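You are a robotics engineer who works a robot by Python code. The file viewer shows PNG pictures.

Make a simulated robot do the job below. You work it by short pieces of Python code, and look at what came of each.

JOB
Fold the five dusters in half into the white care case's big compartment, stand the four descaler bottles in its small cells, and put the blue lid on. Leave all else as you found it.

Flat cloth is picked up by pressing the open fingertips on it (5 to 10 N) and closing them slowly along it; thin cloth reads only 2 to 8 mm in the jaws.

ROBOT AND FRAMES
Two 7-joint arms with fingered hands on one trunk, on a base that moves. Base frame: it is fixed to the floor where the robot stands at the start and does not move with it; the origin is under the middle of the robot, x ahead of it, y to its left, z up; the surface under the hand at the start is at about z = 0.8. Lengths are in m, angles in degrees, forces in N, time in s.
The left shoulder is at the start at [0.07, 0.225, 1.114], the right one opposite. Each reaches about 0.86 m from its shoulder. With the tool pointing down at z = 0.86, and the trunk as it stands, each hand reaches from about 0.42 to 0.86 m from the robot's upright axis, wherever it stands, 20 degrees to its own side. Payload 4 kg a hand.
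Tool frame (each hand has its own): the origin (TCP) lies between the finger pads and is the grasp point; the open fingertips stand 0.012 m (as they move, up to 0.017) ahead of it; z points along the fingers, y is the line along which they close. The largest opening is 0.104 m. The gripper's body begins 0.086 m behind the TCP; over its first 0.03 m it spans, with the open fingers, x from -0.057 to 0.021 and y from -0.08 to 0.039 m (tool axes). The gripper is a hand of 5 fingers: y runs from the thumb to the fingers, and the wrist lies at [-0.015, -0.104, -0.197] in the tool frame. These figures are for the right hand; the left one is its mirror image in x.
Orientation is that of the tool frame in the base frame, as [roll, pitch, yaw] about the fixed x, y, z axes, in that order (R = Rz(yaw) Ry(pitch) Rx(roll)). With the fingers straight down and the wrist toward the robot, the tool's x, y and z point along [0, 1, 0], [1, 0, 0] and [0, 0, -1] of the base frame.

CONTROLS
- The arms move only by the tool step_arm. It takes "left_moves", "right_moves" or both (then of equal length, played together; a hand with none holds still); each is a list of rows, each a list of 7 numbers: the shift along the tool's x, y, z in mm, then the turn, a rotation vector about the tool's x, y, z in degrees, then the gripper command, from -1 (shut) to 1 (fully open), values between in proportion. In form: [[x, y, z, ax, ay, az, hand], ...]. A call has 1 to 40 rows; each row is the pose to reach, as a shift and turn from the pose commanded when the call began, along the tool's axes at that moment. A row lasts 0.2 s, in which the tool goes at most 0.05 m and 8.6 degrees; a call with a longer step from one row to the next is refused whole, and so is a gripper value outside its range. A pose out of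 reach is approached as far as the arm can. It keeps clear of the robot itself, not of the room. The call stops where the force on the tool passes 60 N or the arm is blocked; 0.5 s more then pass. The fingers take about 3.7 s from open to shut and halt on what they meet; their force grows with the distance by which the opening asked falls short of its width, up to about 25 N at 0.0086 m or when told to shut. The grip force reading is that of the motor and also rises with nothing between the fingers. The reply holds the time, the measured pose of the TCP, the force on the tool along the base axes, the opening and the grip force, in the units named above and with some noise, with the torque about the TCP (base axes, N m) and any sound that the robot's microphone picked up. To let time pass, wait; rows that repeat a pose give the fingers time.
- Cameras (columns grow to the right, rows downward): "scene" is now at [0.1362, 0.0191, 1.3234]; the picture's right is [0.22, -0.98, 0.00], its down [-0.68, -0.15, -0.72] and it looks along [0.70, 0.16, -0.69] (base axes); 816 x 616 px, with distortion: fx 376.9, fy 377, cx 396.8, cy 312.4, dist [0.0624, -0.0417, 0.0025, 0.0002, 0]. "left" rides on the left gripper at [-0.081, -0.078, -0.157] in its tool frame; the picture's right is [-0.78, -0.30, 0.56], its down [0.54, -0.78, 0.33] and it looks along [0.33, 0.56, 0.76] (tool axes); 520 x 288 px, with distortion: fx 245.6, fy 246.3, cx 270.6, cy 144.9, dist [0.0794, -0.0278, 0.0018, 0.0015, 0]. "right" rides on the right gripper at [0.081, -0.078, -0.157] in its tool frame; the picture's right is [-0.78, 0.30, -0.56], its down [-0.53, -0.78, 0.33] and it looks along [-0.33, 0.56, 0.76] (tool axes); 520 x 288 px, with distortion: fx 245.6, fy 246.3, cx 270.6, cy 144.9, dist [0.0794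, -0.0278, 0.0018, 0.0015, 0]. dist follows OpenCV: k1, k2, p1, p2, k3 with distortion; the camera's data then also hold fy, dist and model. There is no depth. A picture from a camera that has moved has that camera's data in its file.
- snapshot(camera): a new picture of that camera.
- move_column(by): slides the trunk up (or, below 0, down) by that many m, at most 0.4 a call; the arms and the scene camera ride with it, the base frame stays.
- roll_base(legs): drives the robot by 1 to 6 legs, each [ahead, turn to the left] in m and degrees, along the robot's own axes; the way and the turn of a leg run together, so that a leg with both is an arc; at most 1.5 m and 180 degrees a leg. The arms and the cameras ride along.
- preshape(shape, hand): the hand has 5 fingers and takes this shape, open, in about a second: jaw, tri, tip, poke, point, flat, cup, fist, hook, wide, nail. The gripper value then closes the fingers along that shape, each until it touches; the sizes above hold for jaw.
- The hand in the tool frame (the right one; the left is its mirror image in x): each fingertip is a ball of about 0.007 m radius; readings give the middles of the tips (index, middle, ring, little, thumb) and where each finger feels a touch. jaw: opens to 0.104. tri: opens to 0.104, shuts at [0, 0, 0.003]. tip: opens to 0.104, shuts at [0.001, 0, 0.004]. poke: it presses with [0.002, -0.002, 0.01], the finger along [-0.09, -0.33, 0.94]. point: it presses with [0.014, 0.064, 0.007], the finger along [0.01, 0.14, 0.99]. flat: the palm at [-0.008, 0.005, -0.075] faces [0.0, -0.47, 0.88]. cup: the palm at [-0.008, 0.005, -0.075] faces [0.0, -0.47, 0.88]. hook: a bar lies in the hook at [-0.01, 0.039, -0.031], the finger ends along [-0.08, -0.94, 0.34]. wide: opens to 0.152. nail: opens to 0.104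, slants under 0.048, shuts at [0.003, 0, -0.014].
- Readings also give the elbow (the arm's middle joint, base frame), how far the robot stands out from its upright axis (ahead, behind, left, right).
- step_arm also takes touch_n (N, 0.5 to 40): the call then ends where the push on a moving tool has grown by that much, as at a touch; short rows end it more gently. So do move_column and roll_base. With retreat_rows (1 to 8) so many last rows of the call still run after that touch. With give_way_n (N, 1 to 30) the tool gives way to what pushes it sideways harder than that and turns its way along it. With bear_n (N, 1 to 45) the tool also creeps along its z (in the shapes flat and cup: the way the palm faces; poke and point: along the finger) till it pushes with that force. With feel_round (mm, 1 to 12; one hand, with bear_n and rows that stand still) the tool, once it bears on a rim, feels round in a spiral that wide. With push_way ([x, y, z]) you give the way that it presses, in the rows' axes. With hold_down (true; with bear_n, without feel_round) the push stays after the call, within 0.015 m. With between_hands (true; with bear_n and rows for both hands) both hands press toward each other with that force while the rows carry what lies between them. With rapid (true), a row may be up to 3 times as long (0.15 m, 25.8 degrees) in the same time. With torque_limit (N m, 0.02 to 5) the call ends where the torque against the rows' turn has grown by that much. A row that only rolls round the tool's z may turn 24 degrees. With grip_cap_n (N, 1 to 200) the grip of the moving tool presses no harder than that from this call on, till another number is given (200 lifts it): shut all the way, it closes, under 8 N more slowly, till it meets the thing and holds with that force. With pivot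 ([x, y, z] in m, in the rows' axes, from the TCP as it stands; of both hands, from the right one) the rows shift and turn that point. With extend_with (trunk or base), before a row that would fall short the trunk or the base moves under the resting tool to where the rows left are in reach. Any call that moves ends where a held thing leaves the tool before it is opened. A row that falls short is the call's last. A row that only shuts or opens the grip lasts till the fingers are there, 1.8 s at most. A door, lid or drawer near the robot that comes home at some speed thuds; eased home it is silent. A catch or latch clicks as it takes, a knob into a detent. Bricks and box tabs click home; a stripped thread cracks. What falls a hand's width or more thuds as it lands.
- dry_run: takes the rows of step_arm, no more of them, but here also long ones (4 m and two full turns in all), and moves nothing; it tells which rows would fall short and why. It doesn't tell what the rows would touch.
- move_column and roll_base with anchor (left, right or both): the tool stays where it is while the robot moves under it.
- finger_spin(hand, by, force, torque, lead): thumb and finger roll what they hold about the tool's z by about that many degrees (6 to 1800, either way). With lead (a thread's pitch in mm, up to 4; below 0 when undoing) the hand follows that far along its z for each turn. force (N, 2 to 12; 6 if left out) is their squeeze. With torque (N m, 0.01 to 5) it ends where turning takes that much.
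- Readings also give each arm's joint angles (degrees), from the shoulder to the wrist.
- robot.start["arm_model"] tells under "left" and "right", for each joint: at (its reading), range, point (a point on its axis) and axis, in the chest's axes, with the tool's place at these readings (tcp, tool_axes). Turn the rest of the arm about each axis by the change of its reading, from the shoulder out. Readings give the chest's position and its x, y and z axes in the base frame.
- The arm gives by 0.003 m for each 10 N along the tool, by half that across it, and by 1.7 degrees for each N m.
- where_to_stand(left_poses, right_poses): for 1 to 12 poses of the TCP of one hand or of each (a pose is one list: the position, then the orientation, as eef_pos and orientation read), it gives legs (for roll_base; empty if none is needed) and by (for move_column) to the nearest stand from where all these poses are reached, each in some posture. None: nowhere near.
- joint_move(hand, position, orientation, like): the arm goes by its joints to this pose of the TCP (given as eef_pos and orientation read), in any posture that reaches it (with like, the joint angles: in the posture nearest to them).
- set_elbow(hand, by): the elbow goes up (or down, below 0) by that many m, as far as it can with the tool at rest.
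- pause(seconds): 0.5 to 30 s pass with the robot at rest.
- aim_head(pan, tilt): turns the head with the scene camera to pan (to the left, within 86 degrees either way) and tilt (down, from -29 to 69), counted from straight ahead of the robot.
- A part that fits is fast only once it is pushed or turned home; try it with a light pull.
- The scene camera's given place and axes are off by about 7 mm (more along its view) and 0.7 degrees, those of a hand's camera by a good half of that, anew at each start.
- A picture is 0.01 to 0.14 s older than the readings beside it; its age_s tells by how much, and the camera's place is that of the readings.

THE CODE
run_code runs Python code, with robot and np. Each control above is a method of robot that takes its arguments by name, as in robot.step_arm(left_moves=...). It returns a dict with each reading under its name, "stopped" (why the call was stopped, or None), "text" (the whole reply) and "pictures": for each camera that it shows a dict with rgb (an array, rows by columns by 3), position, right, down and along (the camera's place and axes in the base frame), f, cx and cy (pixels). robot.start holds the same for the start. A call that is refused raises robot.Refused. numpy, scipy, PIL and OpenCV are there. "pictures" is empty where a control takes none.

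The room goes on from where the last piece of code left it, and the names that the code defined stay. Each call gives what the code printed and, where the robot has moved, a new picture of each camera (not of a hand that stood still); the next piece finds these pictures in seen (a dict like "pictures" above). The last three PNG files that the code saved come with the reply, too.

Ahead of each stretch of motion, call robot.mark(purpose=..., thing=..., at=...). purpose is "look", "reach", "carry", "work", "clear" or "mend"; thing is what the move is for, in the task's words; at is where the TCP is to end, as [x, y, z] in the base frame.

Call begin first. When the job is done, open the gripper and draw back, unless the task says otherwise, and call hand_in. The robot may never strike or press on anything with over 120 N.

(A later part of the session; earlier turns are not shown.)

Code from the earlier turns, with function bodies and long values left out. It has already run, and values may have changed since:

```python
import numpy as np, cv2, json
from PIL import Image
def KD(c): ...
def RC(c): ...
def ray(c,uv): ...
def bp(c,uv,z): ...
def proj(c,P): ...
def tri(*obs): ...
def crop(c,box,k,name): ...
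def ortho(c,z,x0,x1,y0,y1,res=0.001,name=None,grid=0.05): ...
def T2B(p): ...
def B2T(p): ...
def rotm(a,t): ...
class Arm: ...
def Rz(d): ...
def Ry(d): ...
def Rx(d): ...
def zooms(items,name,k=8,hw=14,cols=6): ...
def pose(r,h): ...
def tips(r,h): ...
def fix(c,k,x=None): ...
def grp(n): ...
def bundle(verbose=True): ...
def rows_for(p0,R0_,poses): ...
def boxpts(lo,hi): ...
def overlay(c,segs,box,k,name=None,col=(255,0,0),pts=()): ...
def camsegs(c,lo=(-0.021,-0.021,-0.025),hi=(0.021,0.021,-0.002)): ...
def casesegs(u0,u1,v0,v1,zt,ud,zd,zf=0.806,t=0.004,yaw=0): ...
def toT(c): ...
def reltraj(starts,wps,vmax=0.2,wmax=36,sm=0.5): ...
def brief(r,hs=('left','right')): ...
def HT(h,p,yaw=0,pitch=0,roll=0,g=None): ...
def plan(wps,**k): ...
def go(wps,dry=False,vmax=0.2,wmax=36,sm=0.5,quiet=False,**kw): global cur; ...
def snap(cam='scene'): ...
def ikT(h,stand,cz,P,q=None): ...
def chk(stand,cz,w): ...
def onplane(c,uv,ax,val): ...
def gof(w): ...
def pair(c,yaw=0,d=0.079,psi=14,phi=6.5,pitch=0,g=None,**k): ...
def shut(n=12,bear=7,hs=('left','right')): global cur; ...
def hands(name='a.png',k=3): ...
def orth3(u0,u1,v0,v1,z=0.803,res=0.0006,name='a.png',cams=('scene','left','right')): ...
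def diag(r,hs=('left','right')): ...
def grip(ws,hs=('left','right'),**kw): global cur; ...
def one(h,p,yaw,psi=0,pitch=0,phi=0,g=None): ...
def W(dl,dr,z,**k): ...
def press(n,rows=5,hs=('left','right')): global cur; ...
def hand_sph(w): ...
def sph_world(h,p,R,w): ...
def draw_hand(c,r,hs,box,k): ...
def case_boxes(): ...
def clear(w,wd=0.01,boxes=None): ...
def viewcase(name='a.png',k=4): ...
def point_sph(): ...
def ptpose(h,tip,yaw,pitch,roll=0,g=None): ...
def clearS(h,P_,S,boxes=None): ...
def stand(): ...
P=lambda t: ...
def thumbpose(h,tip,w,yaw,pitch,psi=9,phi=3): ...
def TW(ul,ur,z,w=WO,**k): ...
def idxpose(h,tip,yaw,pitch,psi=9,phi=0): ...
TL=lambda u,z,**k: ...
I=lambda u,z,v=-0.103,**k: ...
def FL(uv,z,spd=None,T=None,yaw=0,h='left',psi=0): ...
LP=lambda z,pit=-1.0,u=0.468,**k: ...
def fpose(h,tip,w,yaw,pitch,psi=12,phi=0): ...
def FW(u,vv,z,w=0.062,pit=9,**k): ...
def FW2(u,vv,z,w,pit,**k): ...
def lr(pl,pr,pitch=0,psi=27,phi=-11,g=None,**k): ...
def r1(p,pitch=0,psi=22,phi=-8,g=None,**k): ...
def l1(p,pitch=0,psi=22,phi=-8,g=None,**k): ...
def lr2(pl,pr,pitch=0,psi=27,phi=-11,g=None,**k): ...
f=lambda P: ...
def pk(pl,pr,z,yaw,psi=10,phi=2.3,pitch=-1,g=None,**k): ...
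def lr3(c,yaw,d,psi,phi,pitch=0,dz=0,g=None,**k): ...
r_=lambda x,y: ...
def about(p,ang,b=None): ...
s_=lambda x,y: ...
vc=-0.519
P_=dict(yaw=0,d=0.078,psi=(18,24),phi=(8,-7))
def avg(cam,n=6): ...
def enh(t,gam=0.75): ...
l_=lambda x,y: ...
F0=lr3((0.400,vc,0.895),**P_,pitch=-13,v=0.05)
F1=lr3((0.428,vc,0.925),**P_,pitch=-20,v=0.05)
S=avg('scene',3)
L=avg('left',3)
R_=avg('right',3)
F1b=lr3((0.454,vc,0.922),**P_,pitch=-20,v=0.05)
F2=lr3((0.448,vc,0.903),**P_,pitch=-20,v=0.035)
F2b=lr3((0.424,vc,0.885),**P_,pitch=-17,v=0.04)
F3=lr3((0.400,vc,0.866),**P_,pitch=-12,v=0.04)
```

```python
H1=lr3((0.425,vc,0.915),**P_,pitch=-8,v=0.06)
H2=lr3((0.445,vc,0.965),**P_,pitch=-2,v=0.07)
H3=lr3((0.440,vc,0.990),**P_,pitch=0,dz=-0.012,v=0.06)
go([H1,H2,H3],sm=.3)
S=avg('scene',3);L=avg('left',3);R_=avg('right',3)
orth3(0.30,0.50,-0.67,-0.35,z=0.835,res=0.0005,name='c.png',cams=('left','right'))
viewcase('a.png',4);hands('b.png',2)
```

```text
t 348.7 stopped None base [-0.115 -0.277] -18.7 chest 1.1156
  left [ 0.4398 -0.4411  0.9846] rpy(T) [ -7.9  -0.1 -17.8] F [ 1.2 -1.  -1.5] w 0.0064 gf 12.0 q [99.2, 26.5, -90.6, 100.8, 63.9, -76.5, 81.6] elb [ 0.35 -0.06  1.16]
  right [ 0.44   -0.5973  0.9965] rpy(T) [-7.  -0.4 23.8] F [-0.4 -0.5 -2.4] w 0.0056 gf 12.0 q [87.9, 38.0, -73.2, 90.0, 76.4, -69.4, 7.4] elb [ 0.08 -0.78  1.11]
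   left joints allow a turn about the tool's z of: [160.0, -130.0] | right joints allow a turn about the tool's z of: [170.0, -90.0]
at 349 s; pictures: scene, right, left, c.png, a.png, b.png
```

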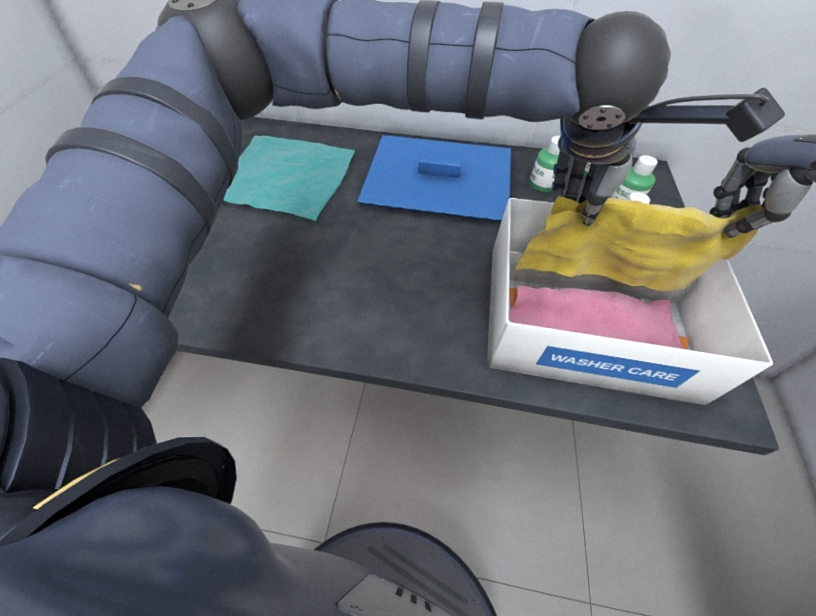

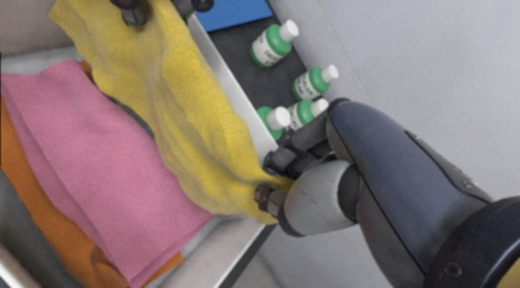

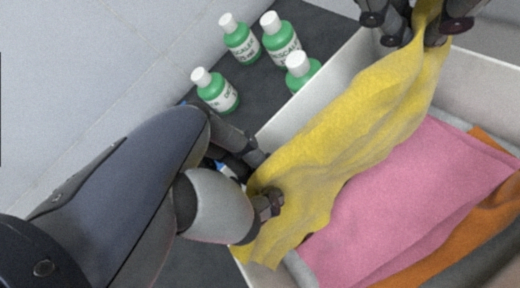

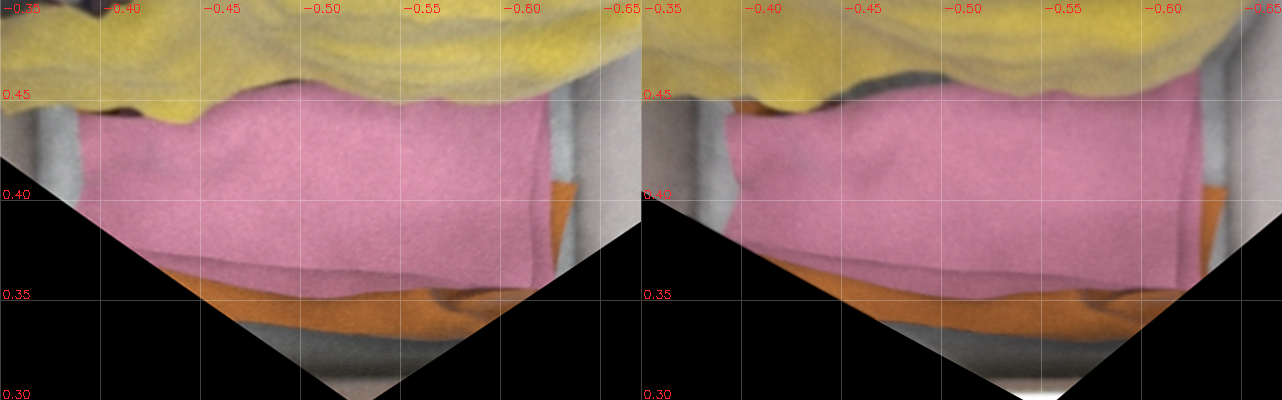

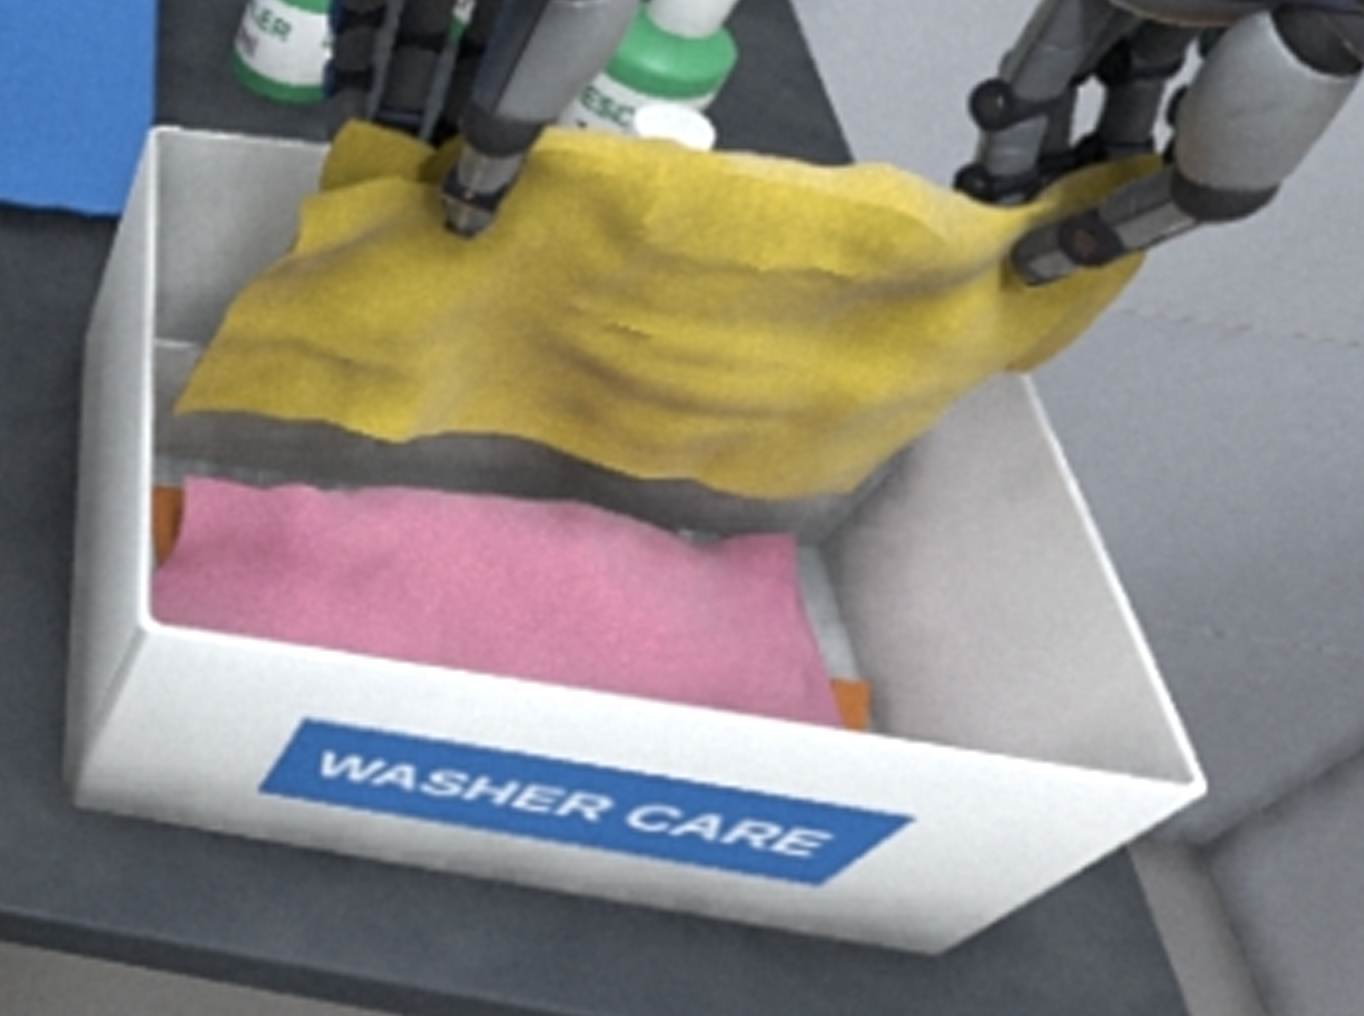

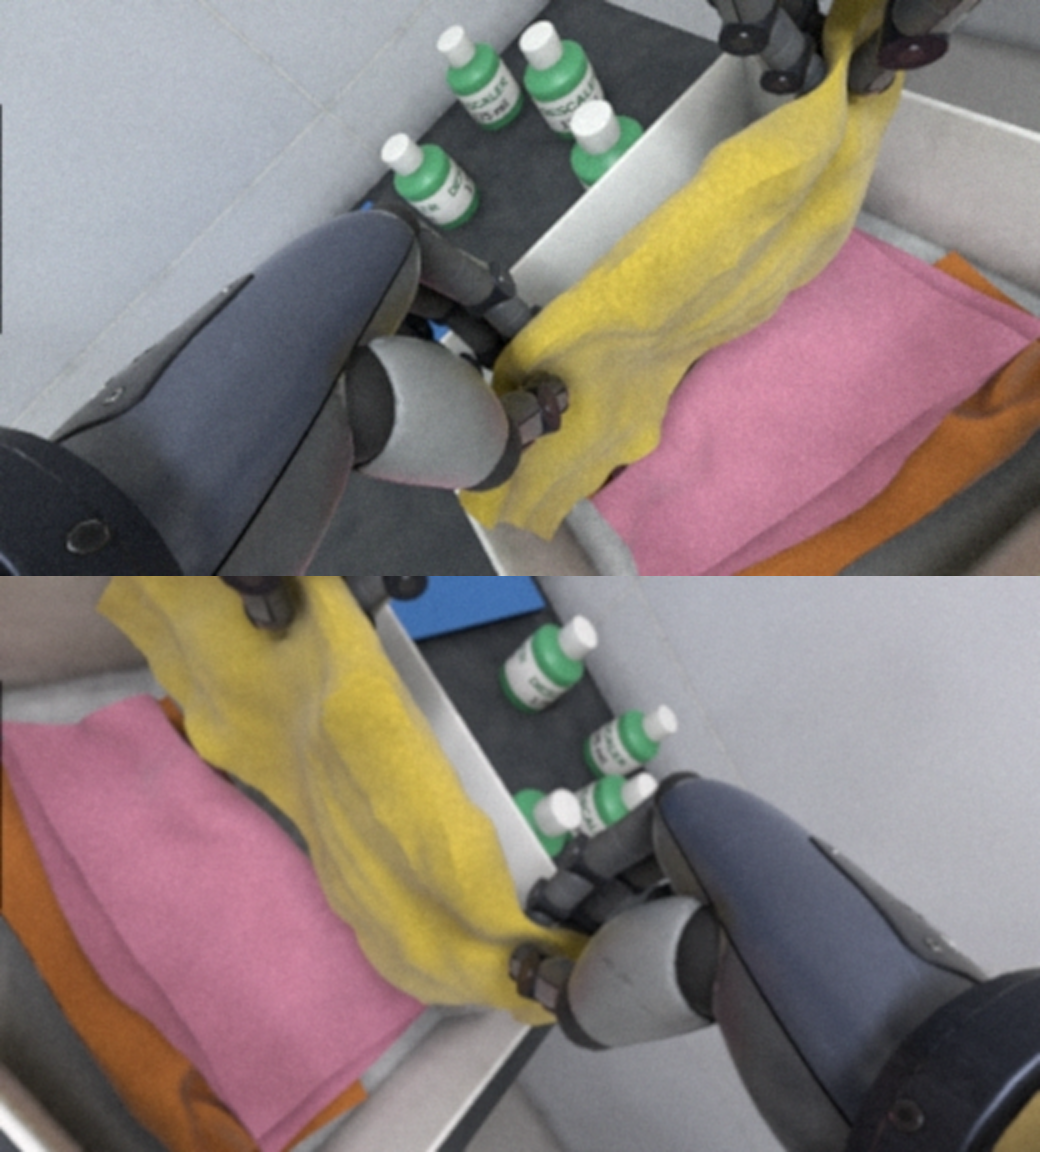

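```python
def J(u,zl,zr,pitch,v=0.04): return lr3((u,vc,(zl+zr)/2),**P_,dz=zl-zr,pitch=pitch,v=v)
J1=J(0.440,0.946,0.966,0,0.05);J2=J(0.405,0.920,0.932,-3);J3=J(0.424,0.913,0.917,-6)
robot.mark(purpose='work',thing='yellow duster',at=list(map(float,T2B((0.38,vc,0.866)))))
go([J1,J2,J3],sm=.25)
viewcase('a.png',4);hands('b.png',2)
```

```text
t 352.4 stopped None base [-0.115 -0.277] -18.7 chest 1.1163
  left [ 0.4239 -0.4412  0.9124] rpy(T) [ -6.4  -5.5 -18.3] F [-2.1 -1.4  0.2] w 0.0064 gf 12.1 q [92.7, 26.3, -96.7, 107.9, 47.9, -74.8, 91.8] elb [ 0.35 -0.06  1.13]
  right [ 0.4232 -0.5974  0.9167] rpy(T) [-9.5 -5.1 24.2] F [-1.4 -1.1 -0.7] w 0.0056 gf 11.7 q [78.4, 44.3, -76.5, 100.2, 64.4, -57.3, 13.4] elb [ 0.04 -0.8   1.07]
   left joints allow a turn about the tool's z of: [220.0, -110.0] | right joints allow a turn about the tool's z of: [160.0, -170.0]
at 353 s; pictures: scene, right, left, a.png, b.png
```

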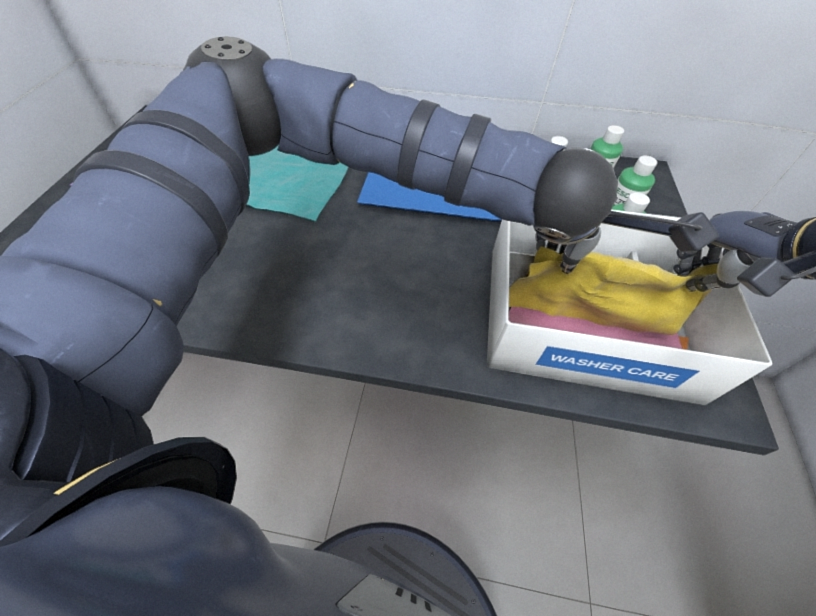

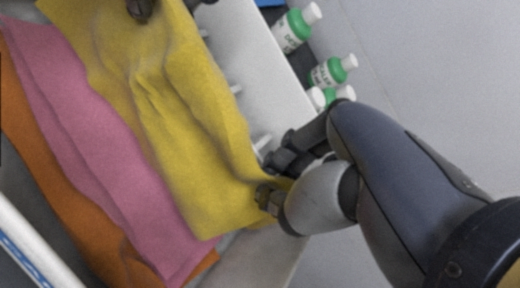

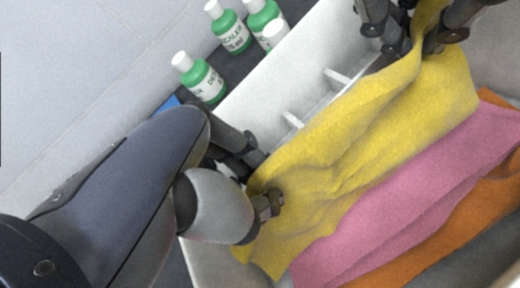

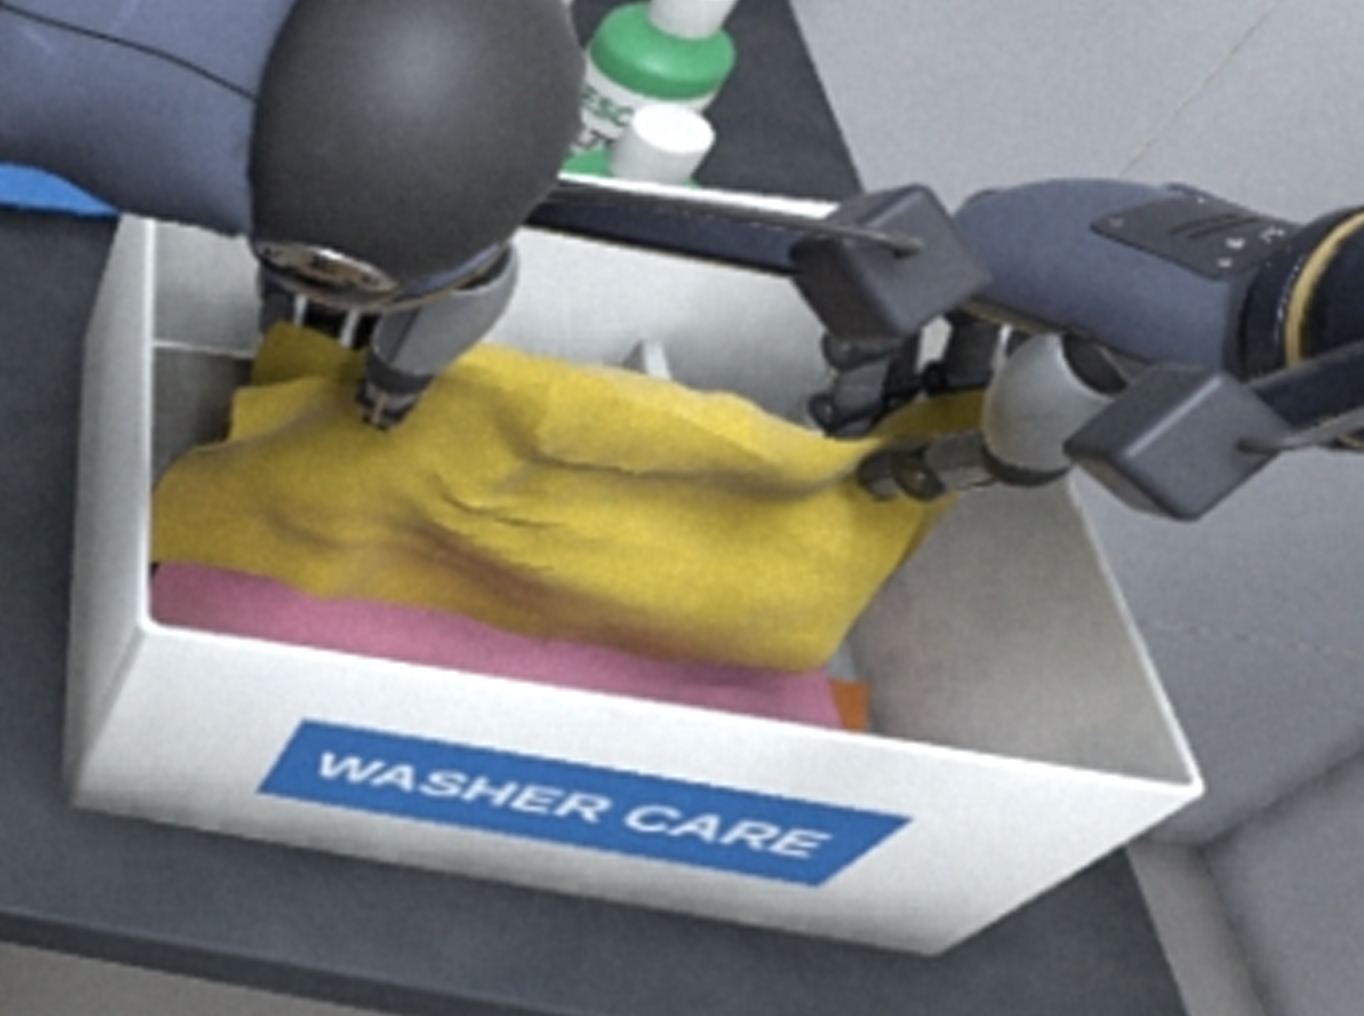

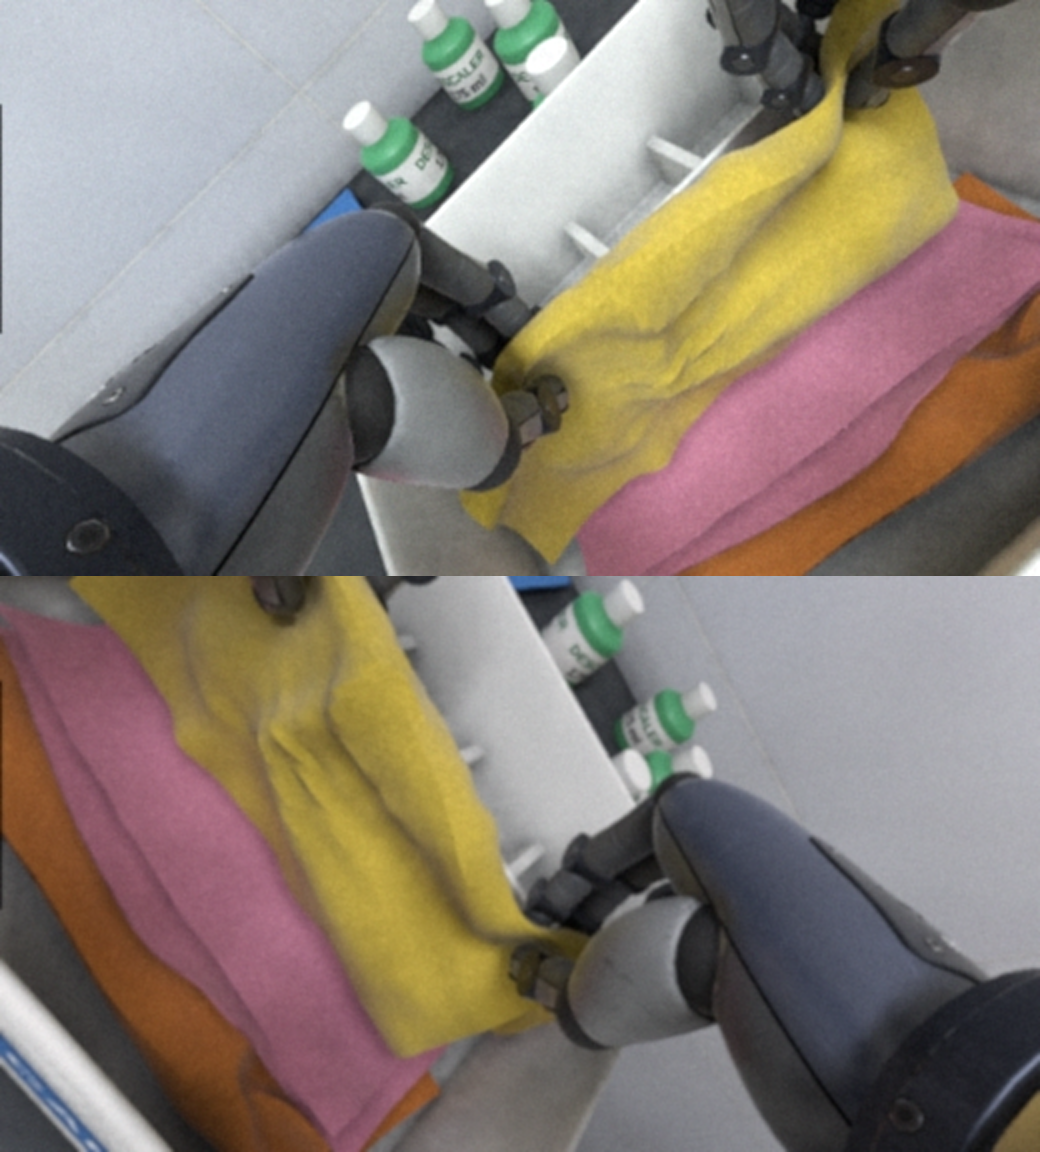

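```python
S=avg('scene');L=avg('left');R_=avg('right')
Image.fromarray(enh(overlay(L,[],(220,30,500,288),5))).save('a.png')
Image.fromarray(enh(overlay(R_,[],(20,0,300,260),5))).save('b.png')
Image.fromarray(enh(overlay(S,[],(500,240,720,350),7))).save('c.png')
```

```text
at 353 s; pictures: a.png, b.png, c.png
```

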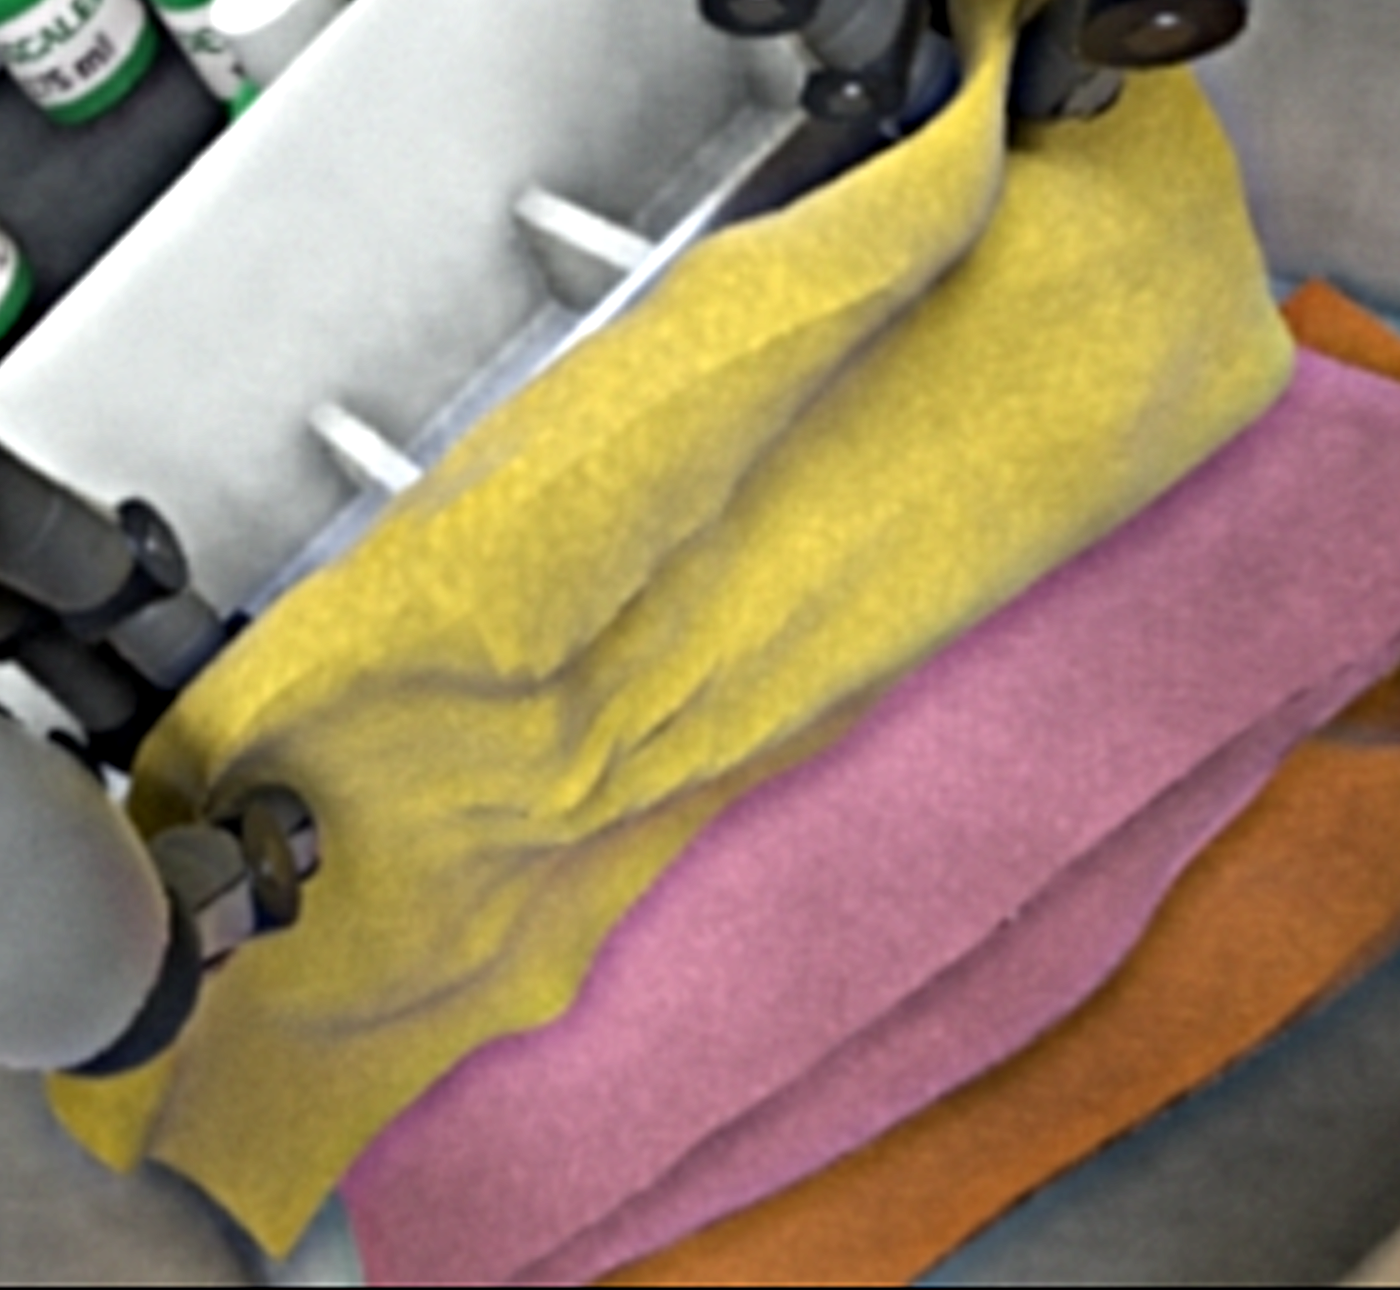

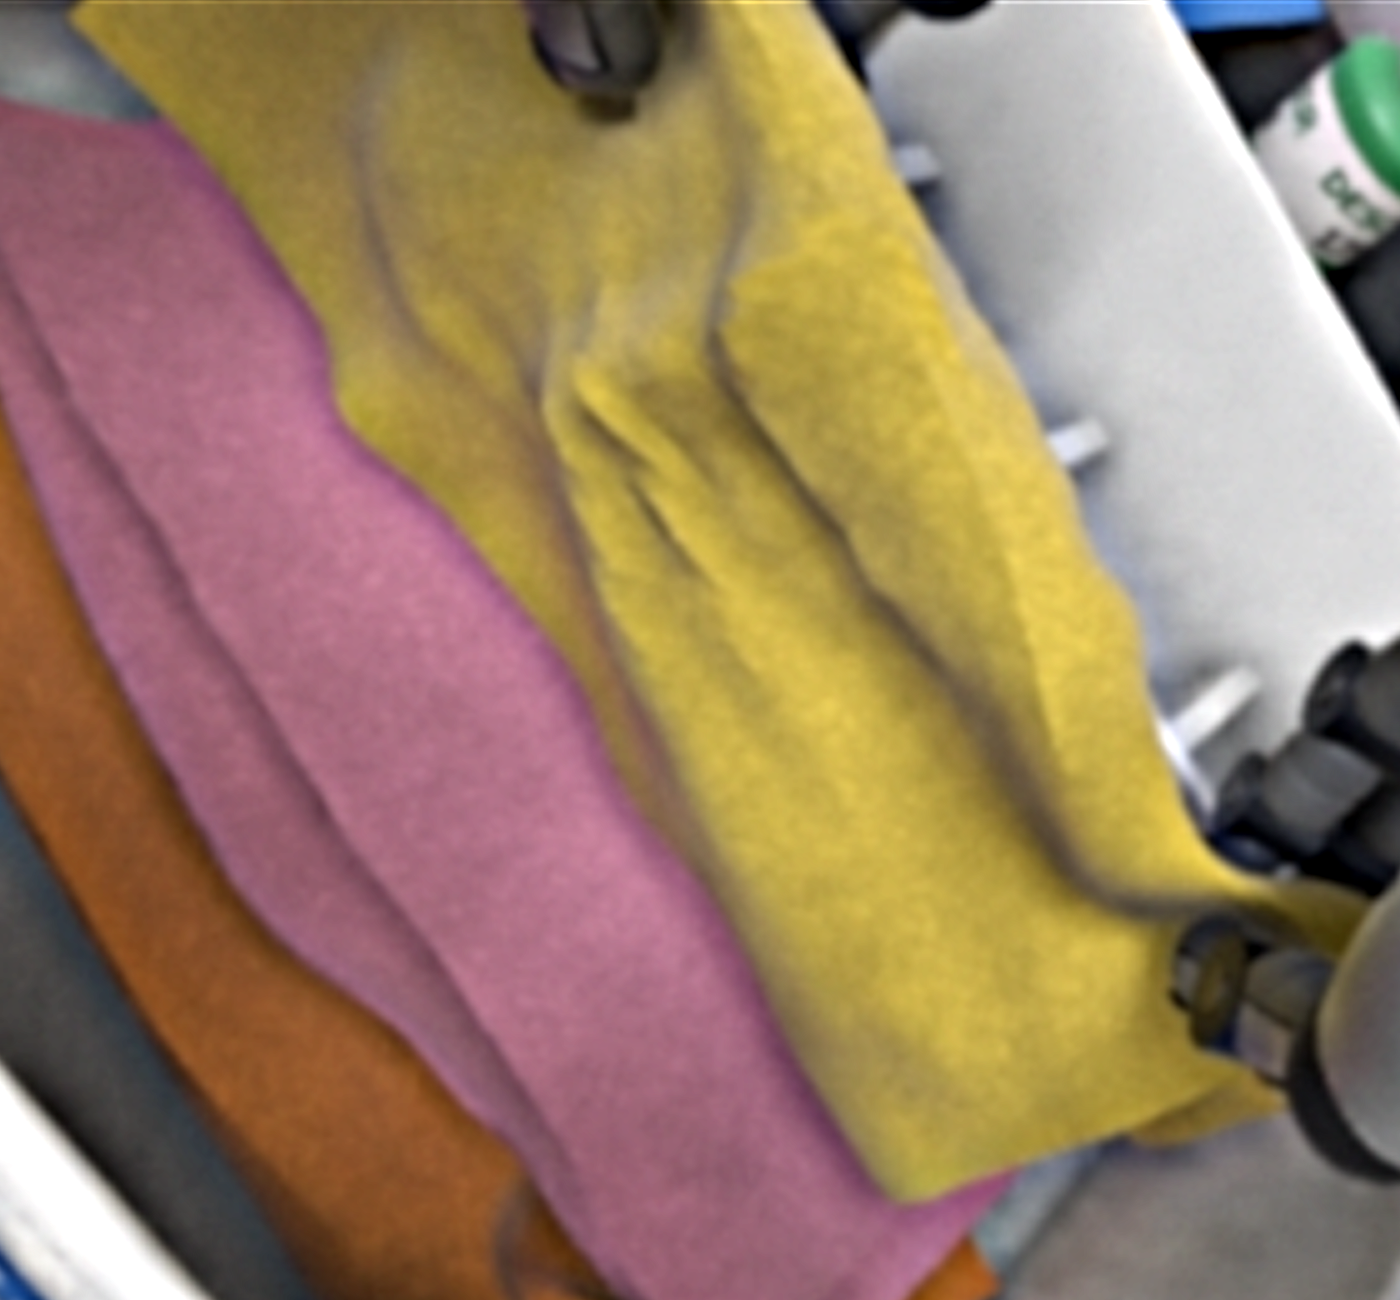

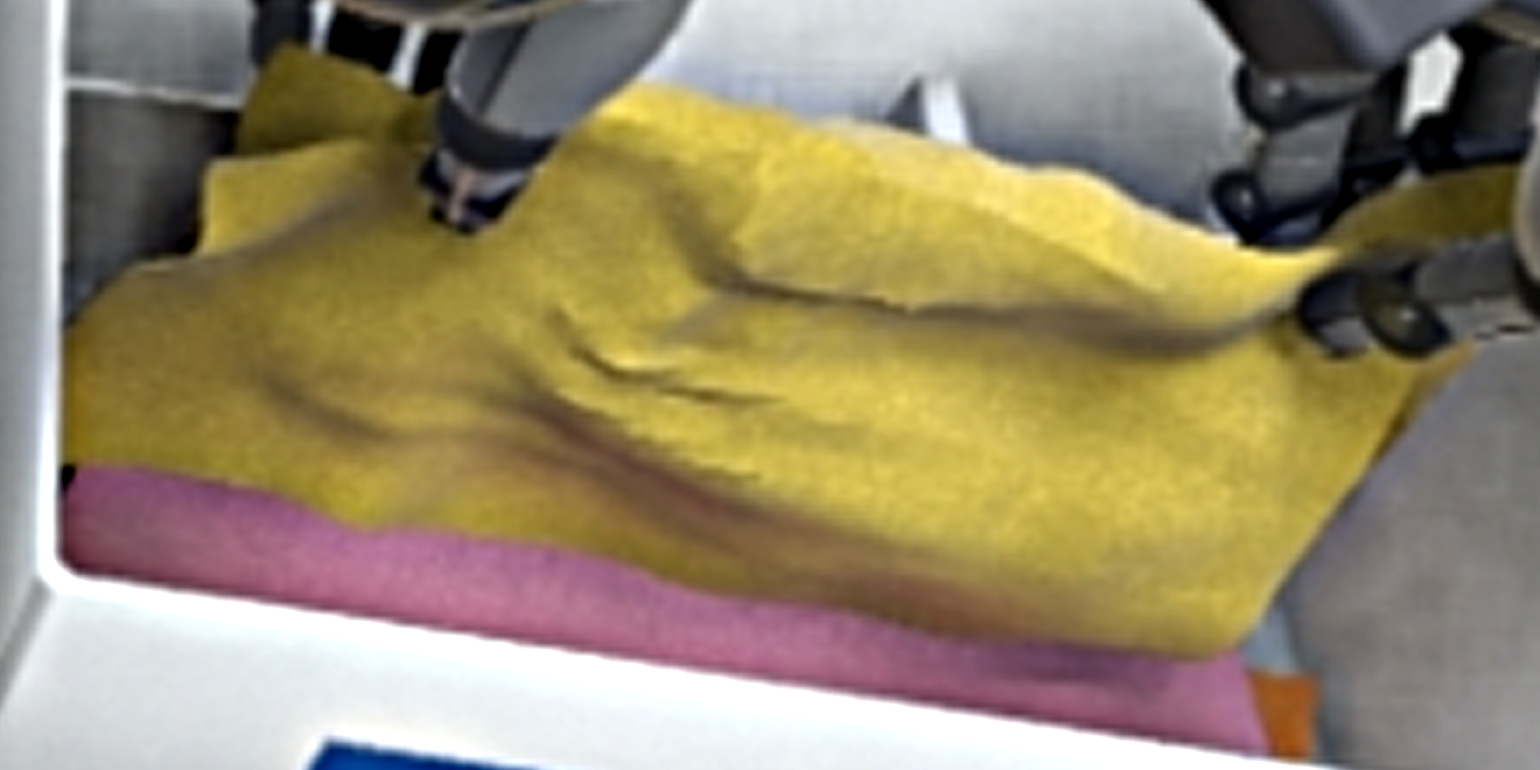

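```python
def J2_(ul,zl,ur,zr,pitch,v=0.04,g=None,**k):
    return lr2((ul,vc+0.078,zl),(ur,vc-0.078,zr),pitch=pitch,psi=(18,24),phi=(8,-7),v=v,g=g,**k)
J4=J2_(0.392,0.895,0.406,0.892,(-3,-7));J5=J2_(0.372,0.880,0.390,0.875,(-1,-8));J6=J2_(0.372,0.862,0.380,0.860,(-3,-8))
for w in (J4,J5,J6): print(clear(w),clear(w,0.03))
go([J4,J5,J6],sm=.25)
viewcase('a.png',4);hands('b.png',2)
```

```text
{'near': 37, 'far': 92, 'R': 12, 'L': 33, 'div': 51, 'floor': 75, 'hands': 38} {'near': 32, 'far': 89, 'R': 16, 'L': 36, 'div': 46, 'floor': 74, 'hands': 38}
{'near': 15, 'far': 106, 'R': 12, 'L': 31, 'div': 54, 'floor': 57, 'hands': 42} {'near': 11, 'far': 102, 'R': 16, 'L': 31, 'div': 49, 'floor': 56, 'hands': 42}
{'near': 12, 'far': 115, 'R': 12, 'L': 24, 'div': 56, 'floor': 42, 'hands': 42} {'near': 9, 'far': 112, 'R': 16, 'L': 24, 'div': 52, 'floor': 41, 'hands': 42}
t 355.3 stopped None base [-0.115 -0.277] -18.7 chest 1.1159
  left [ 0.3722 -0.4414  0.8618] rpy(T) [ -7.   -2.7 -18.1] F [ 0.4 -1.1 -0.3] w 0.0064 gf 11.7 q [87.8, 24.2, -99.6, 113.3, 43.1, -77.8, 100.2] elb [ 0.35 -0.07  1.1 ]
  right [ 0.3801 -0.5962  0.8605] rpy(T) [-9.9 -7.2 24.1] F [-0.1  0.1  1.5] w 0.0056 gf 12.2 q [70.9, 51.2, -79.1, 110.0, 53.7, -50.5, 20.6] elb [ 0.   -0.81  1.05]
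   left joints allow a turn about the tool's z of: [60.0, -90.0] | right joints allow a turn about the tool's z of: [150.0, -180.0]
at 355 s; pictures: scene, right, left, a.png, b.png
```

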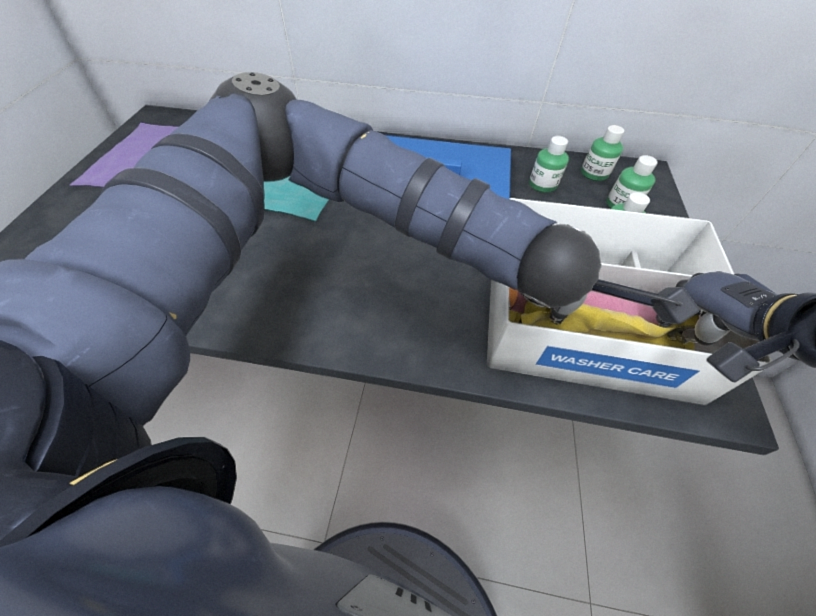

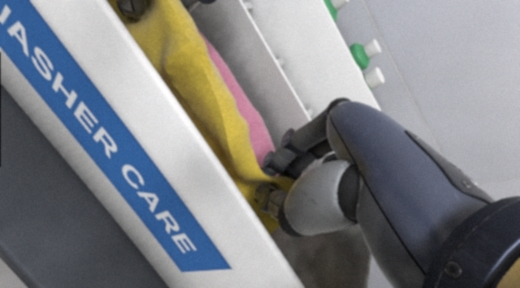

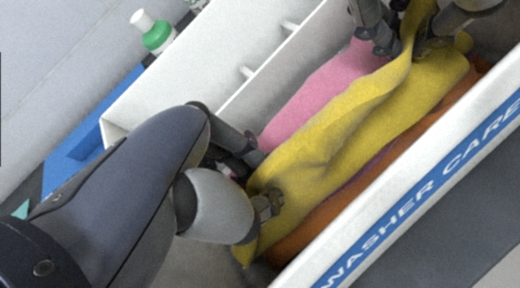

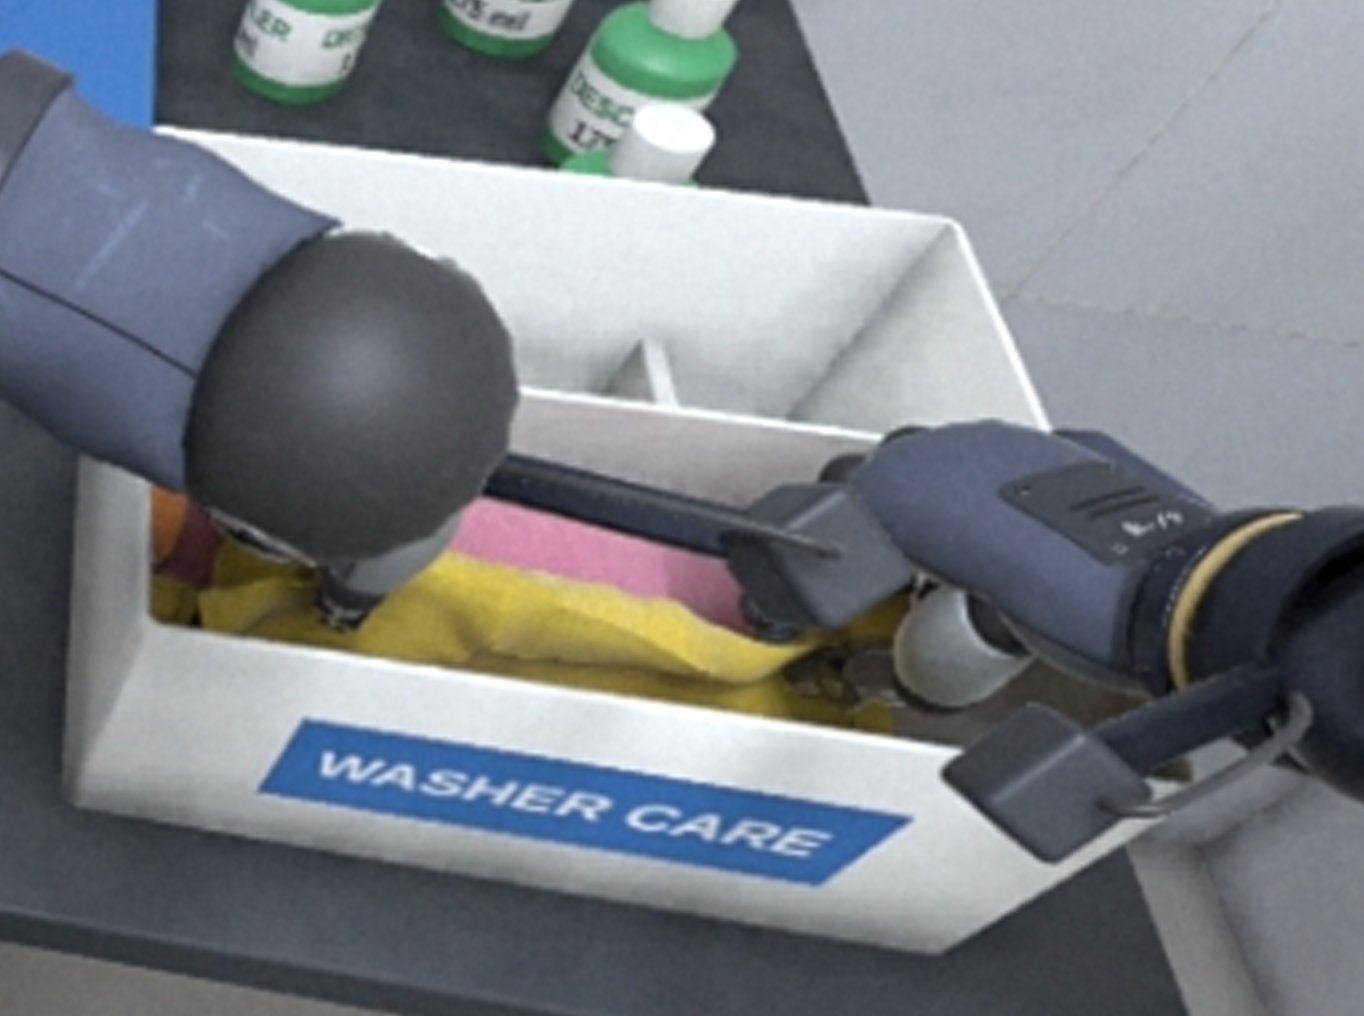

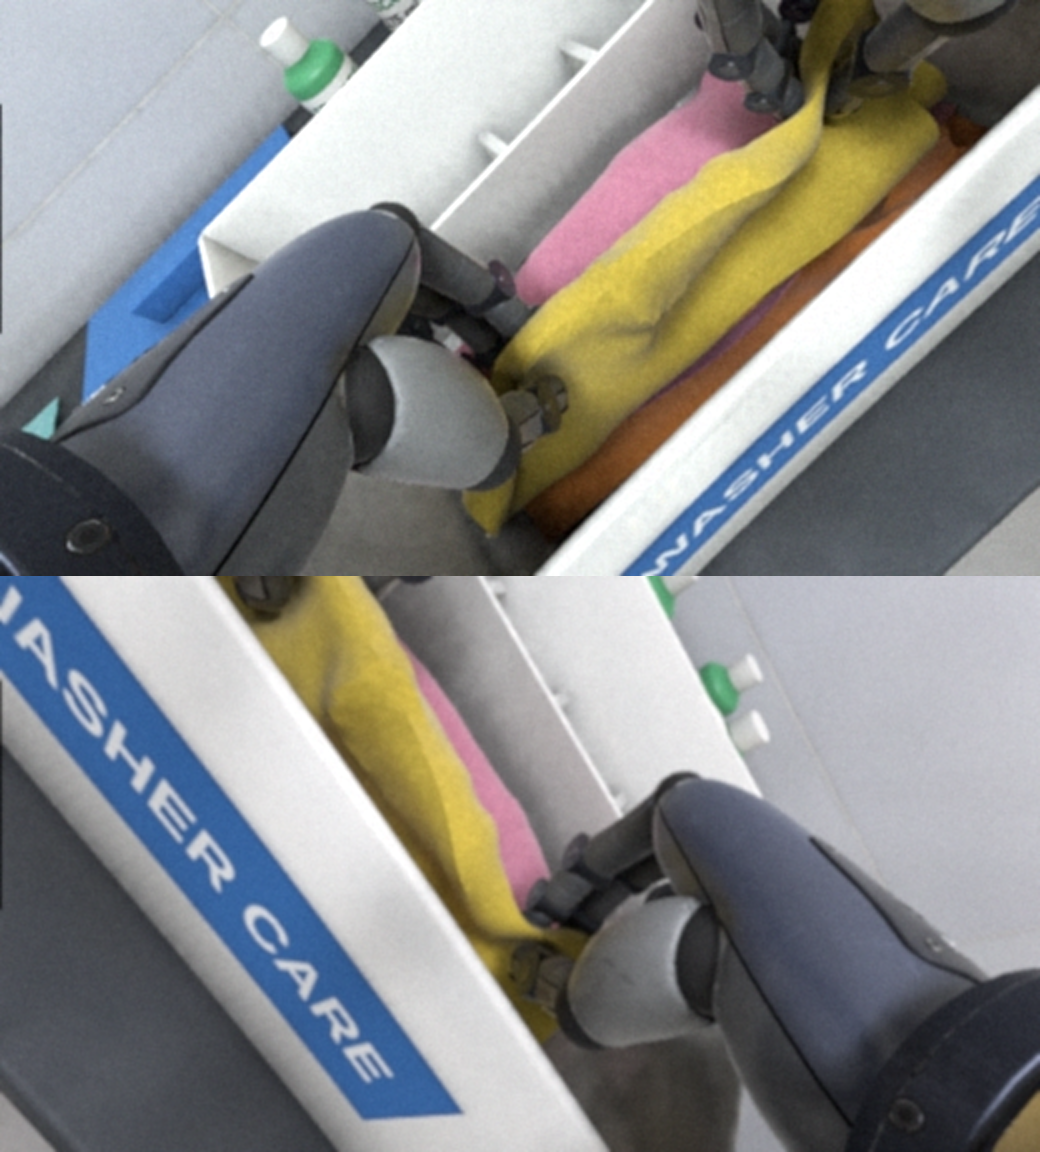

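```python
robot.mark(purpose='mend',thing='yellow duster',at=list(map(float,T2B((0.38,vc,0.864)))))
K0=J2_(0.395,0.91,0.395,0.915,(-2,-3),v=0.07)
K1=J2_(0.435,0.965,0.435,0.98,0,v=0.08)
K2=J2_(0.466,0.960,0.462,0.982,0,v=0.06)
K3=J2_(0.466,0.940,0.461,0.963,0,v=0.04)
K4=J2_(0.446,0.922,0.428,0.930,-3,v=0.04)
K5=J2_(0.442,0.910,0.443,0.912,-6,v=0.04)
for w in (K0,K1,K2,K3,K4,K5): print(clear(w))
go([K0,K1,K2,K3,K4,K5],sm=.25)
S=avg('scene',3);L=avg('left',3);R_=avg('right',3)
Image.fromarray(enh(overlay(L,[],(220,30,500,288),4))).save('a.png')
Image.fromarray(enh(overlay(R_,[],(20,0,300,260),4))).save('b.png')
Image.fromarray(enh(overlay(S,[],(500,230,720,350),6))).save('c.png')
```

```text
{'near': 45, 'far': 97, 'R': 16, 'L': 33, 'div': 63, 'floor': 93, 'hands': 35}
{'near': 104, 'far': 87, 'R': 66, 'L': 57, 'div': 88, 'floor': 148, 'hands': 29}
{'near': 129, 'far': 61, 'R': 68, 'L': 53, 'div': 79, 'floor': 143, 'hands': 30}
{'near': 122, 'far': 48, 'R': 51, 'L': 40, 'div': 59, 'floor': 123, 'hands': 30}
{'near': 81, 'far': 57, 'R': 26, 'L': 34, 'div': 45, 'floor': 105, 'hands': 40}
{'near': 85, 'far': 58, 'R': 15, 'L': 33, 'div': 36, 'floor': 93, 'hands': 34}
t 360.6 stopped None base [-0.115 -0.277] -18.7 chest 1.1162
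  left [ 0.4416 -0.4407  0.9108] rpy(T) [ -6.2  -5.9 -18.2] F [-0.  -0.6 -2.1] w 0.0064 gf 12.2 q [92.6, 26.5, -97.1, 105.1, 47.7, -72.8, 89.8] elb [ 0.35 -0.06  1.13]
  right [ 0.4426 -0.5974  0.9131] rpy(T) [-10.   -5.6  24.3] F [-1.5 -0.4 -1.1] w 0.0056 gf 12.3 q [79.0, 41.9, -77.7, 96.1, 64.3, -55.5, 11.9] elb [ 0.06 -0.79  1.07]
   left joints allow a turn about the tool's z of: [210.0, -120.0] | right joints allow a turn about the tool's z of: [170.0, -150.0]
at 361 s; pictures: scene, right, left, a.png, b.png, c.png
```

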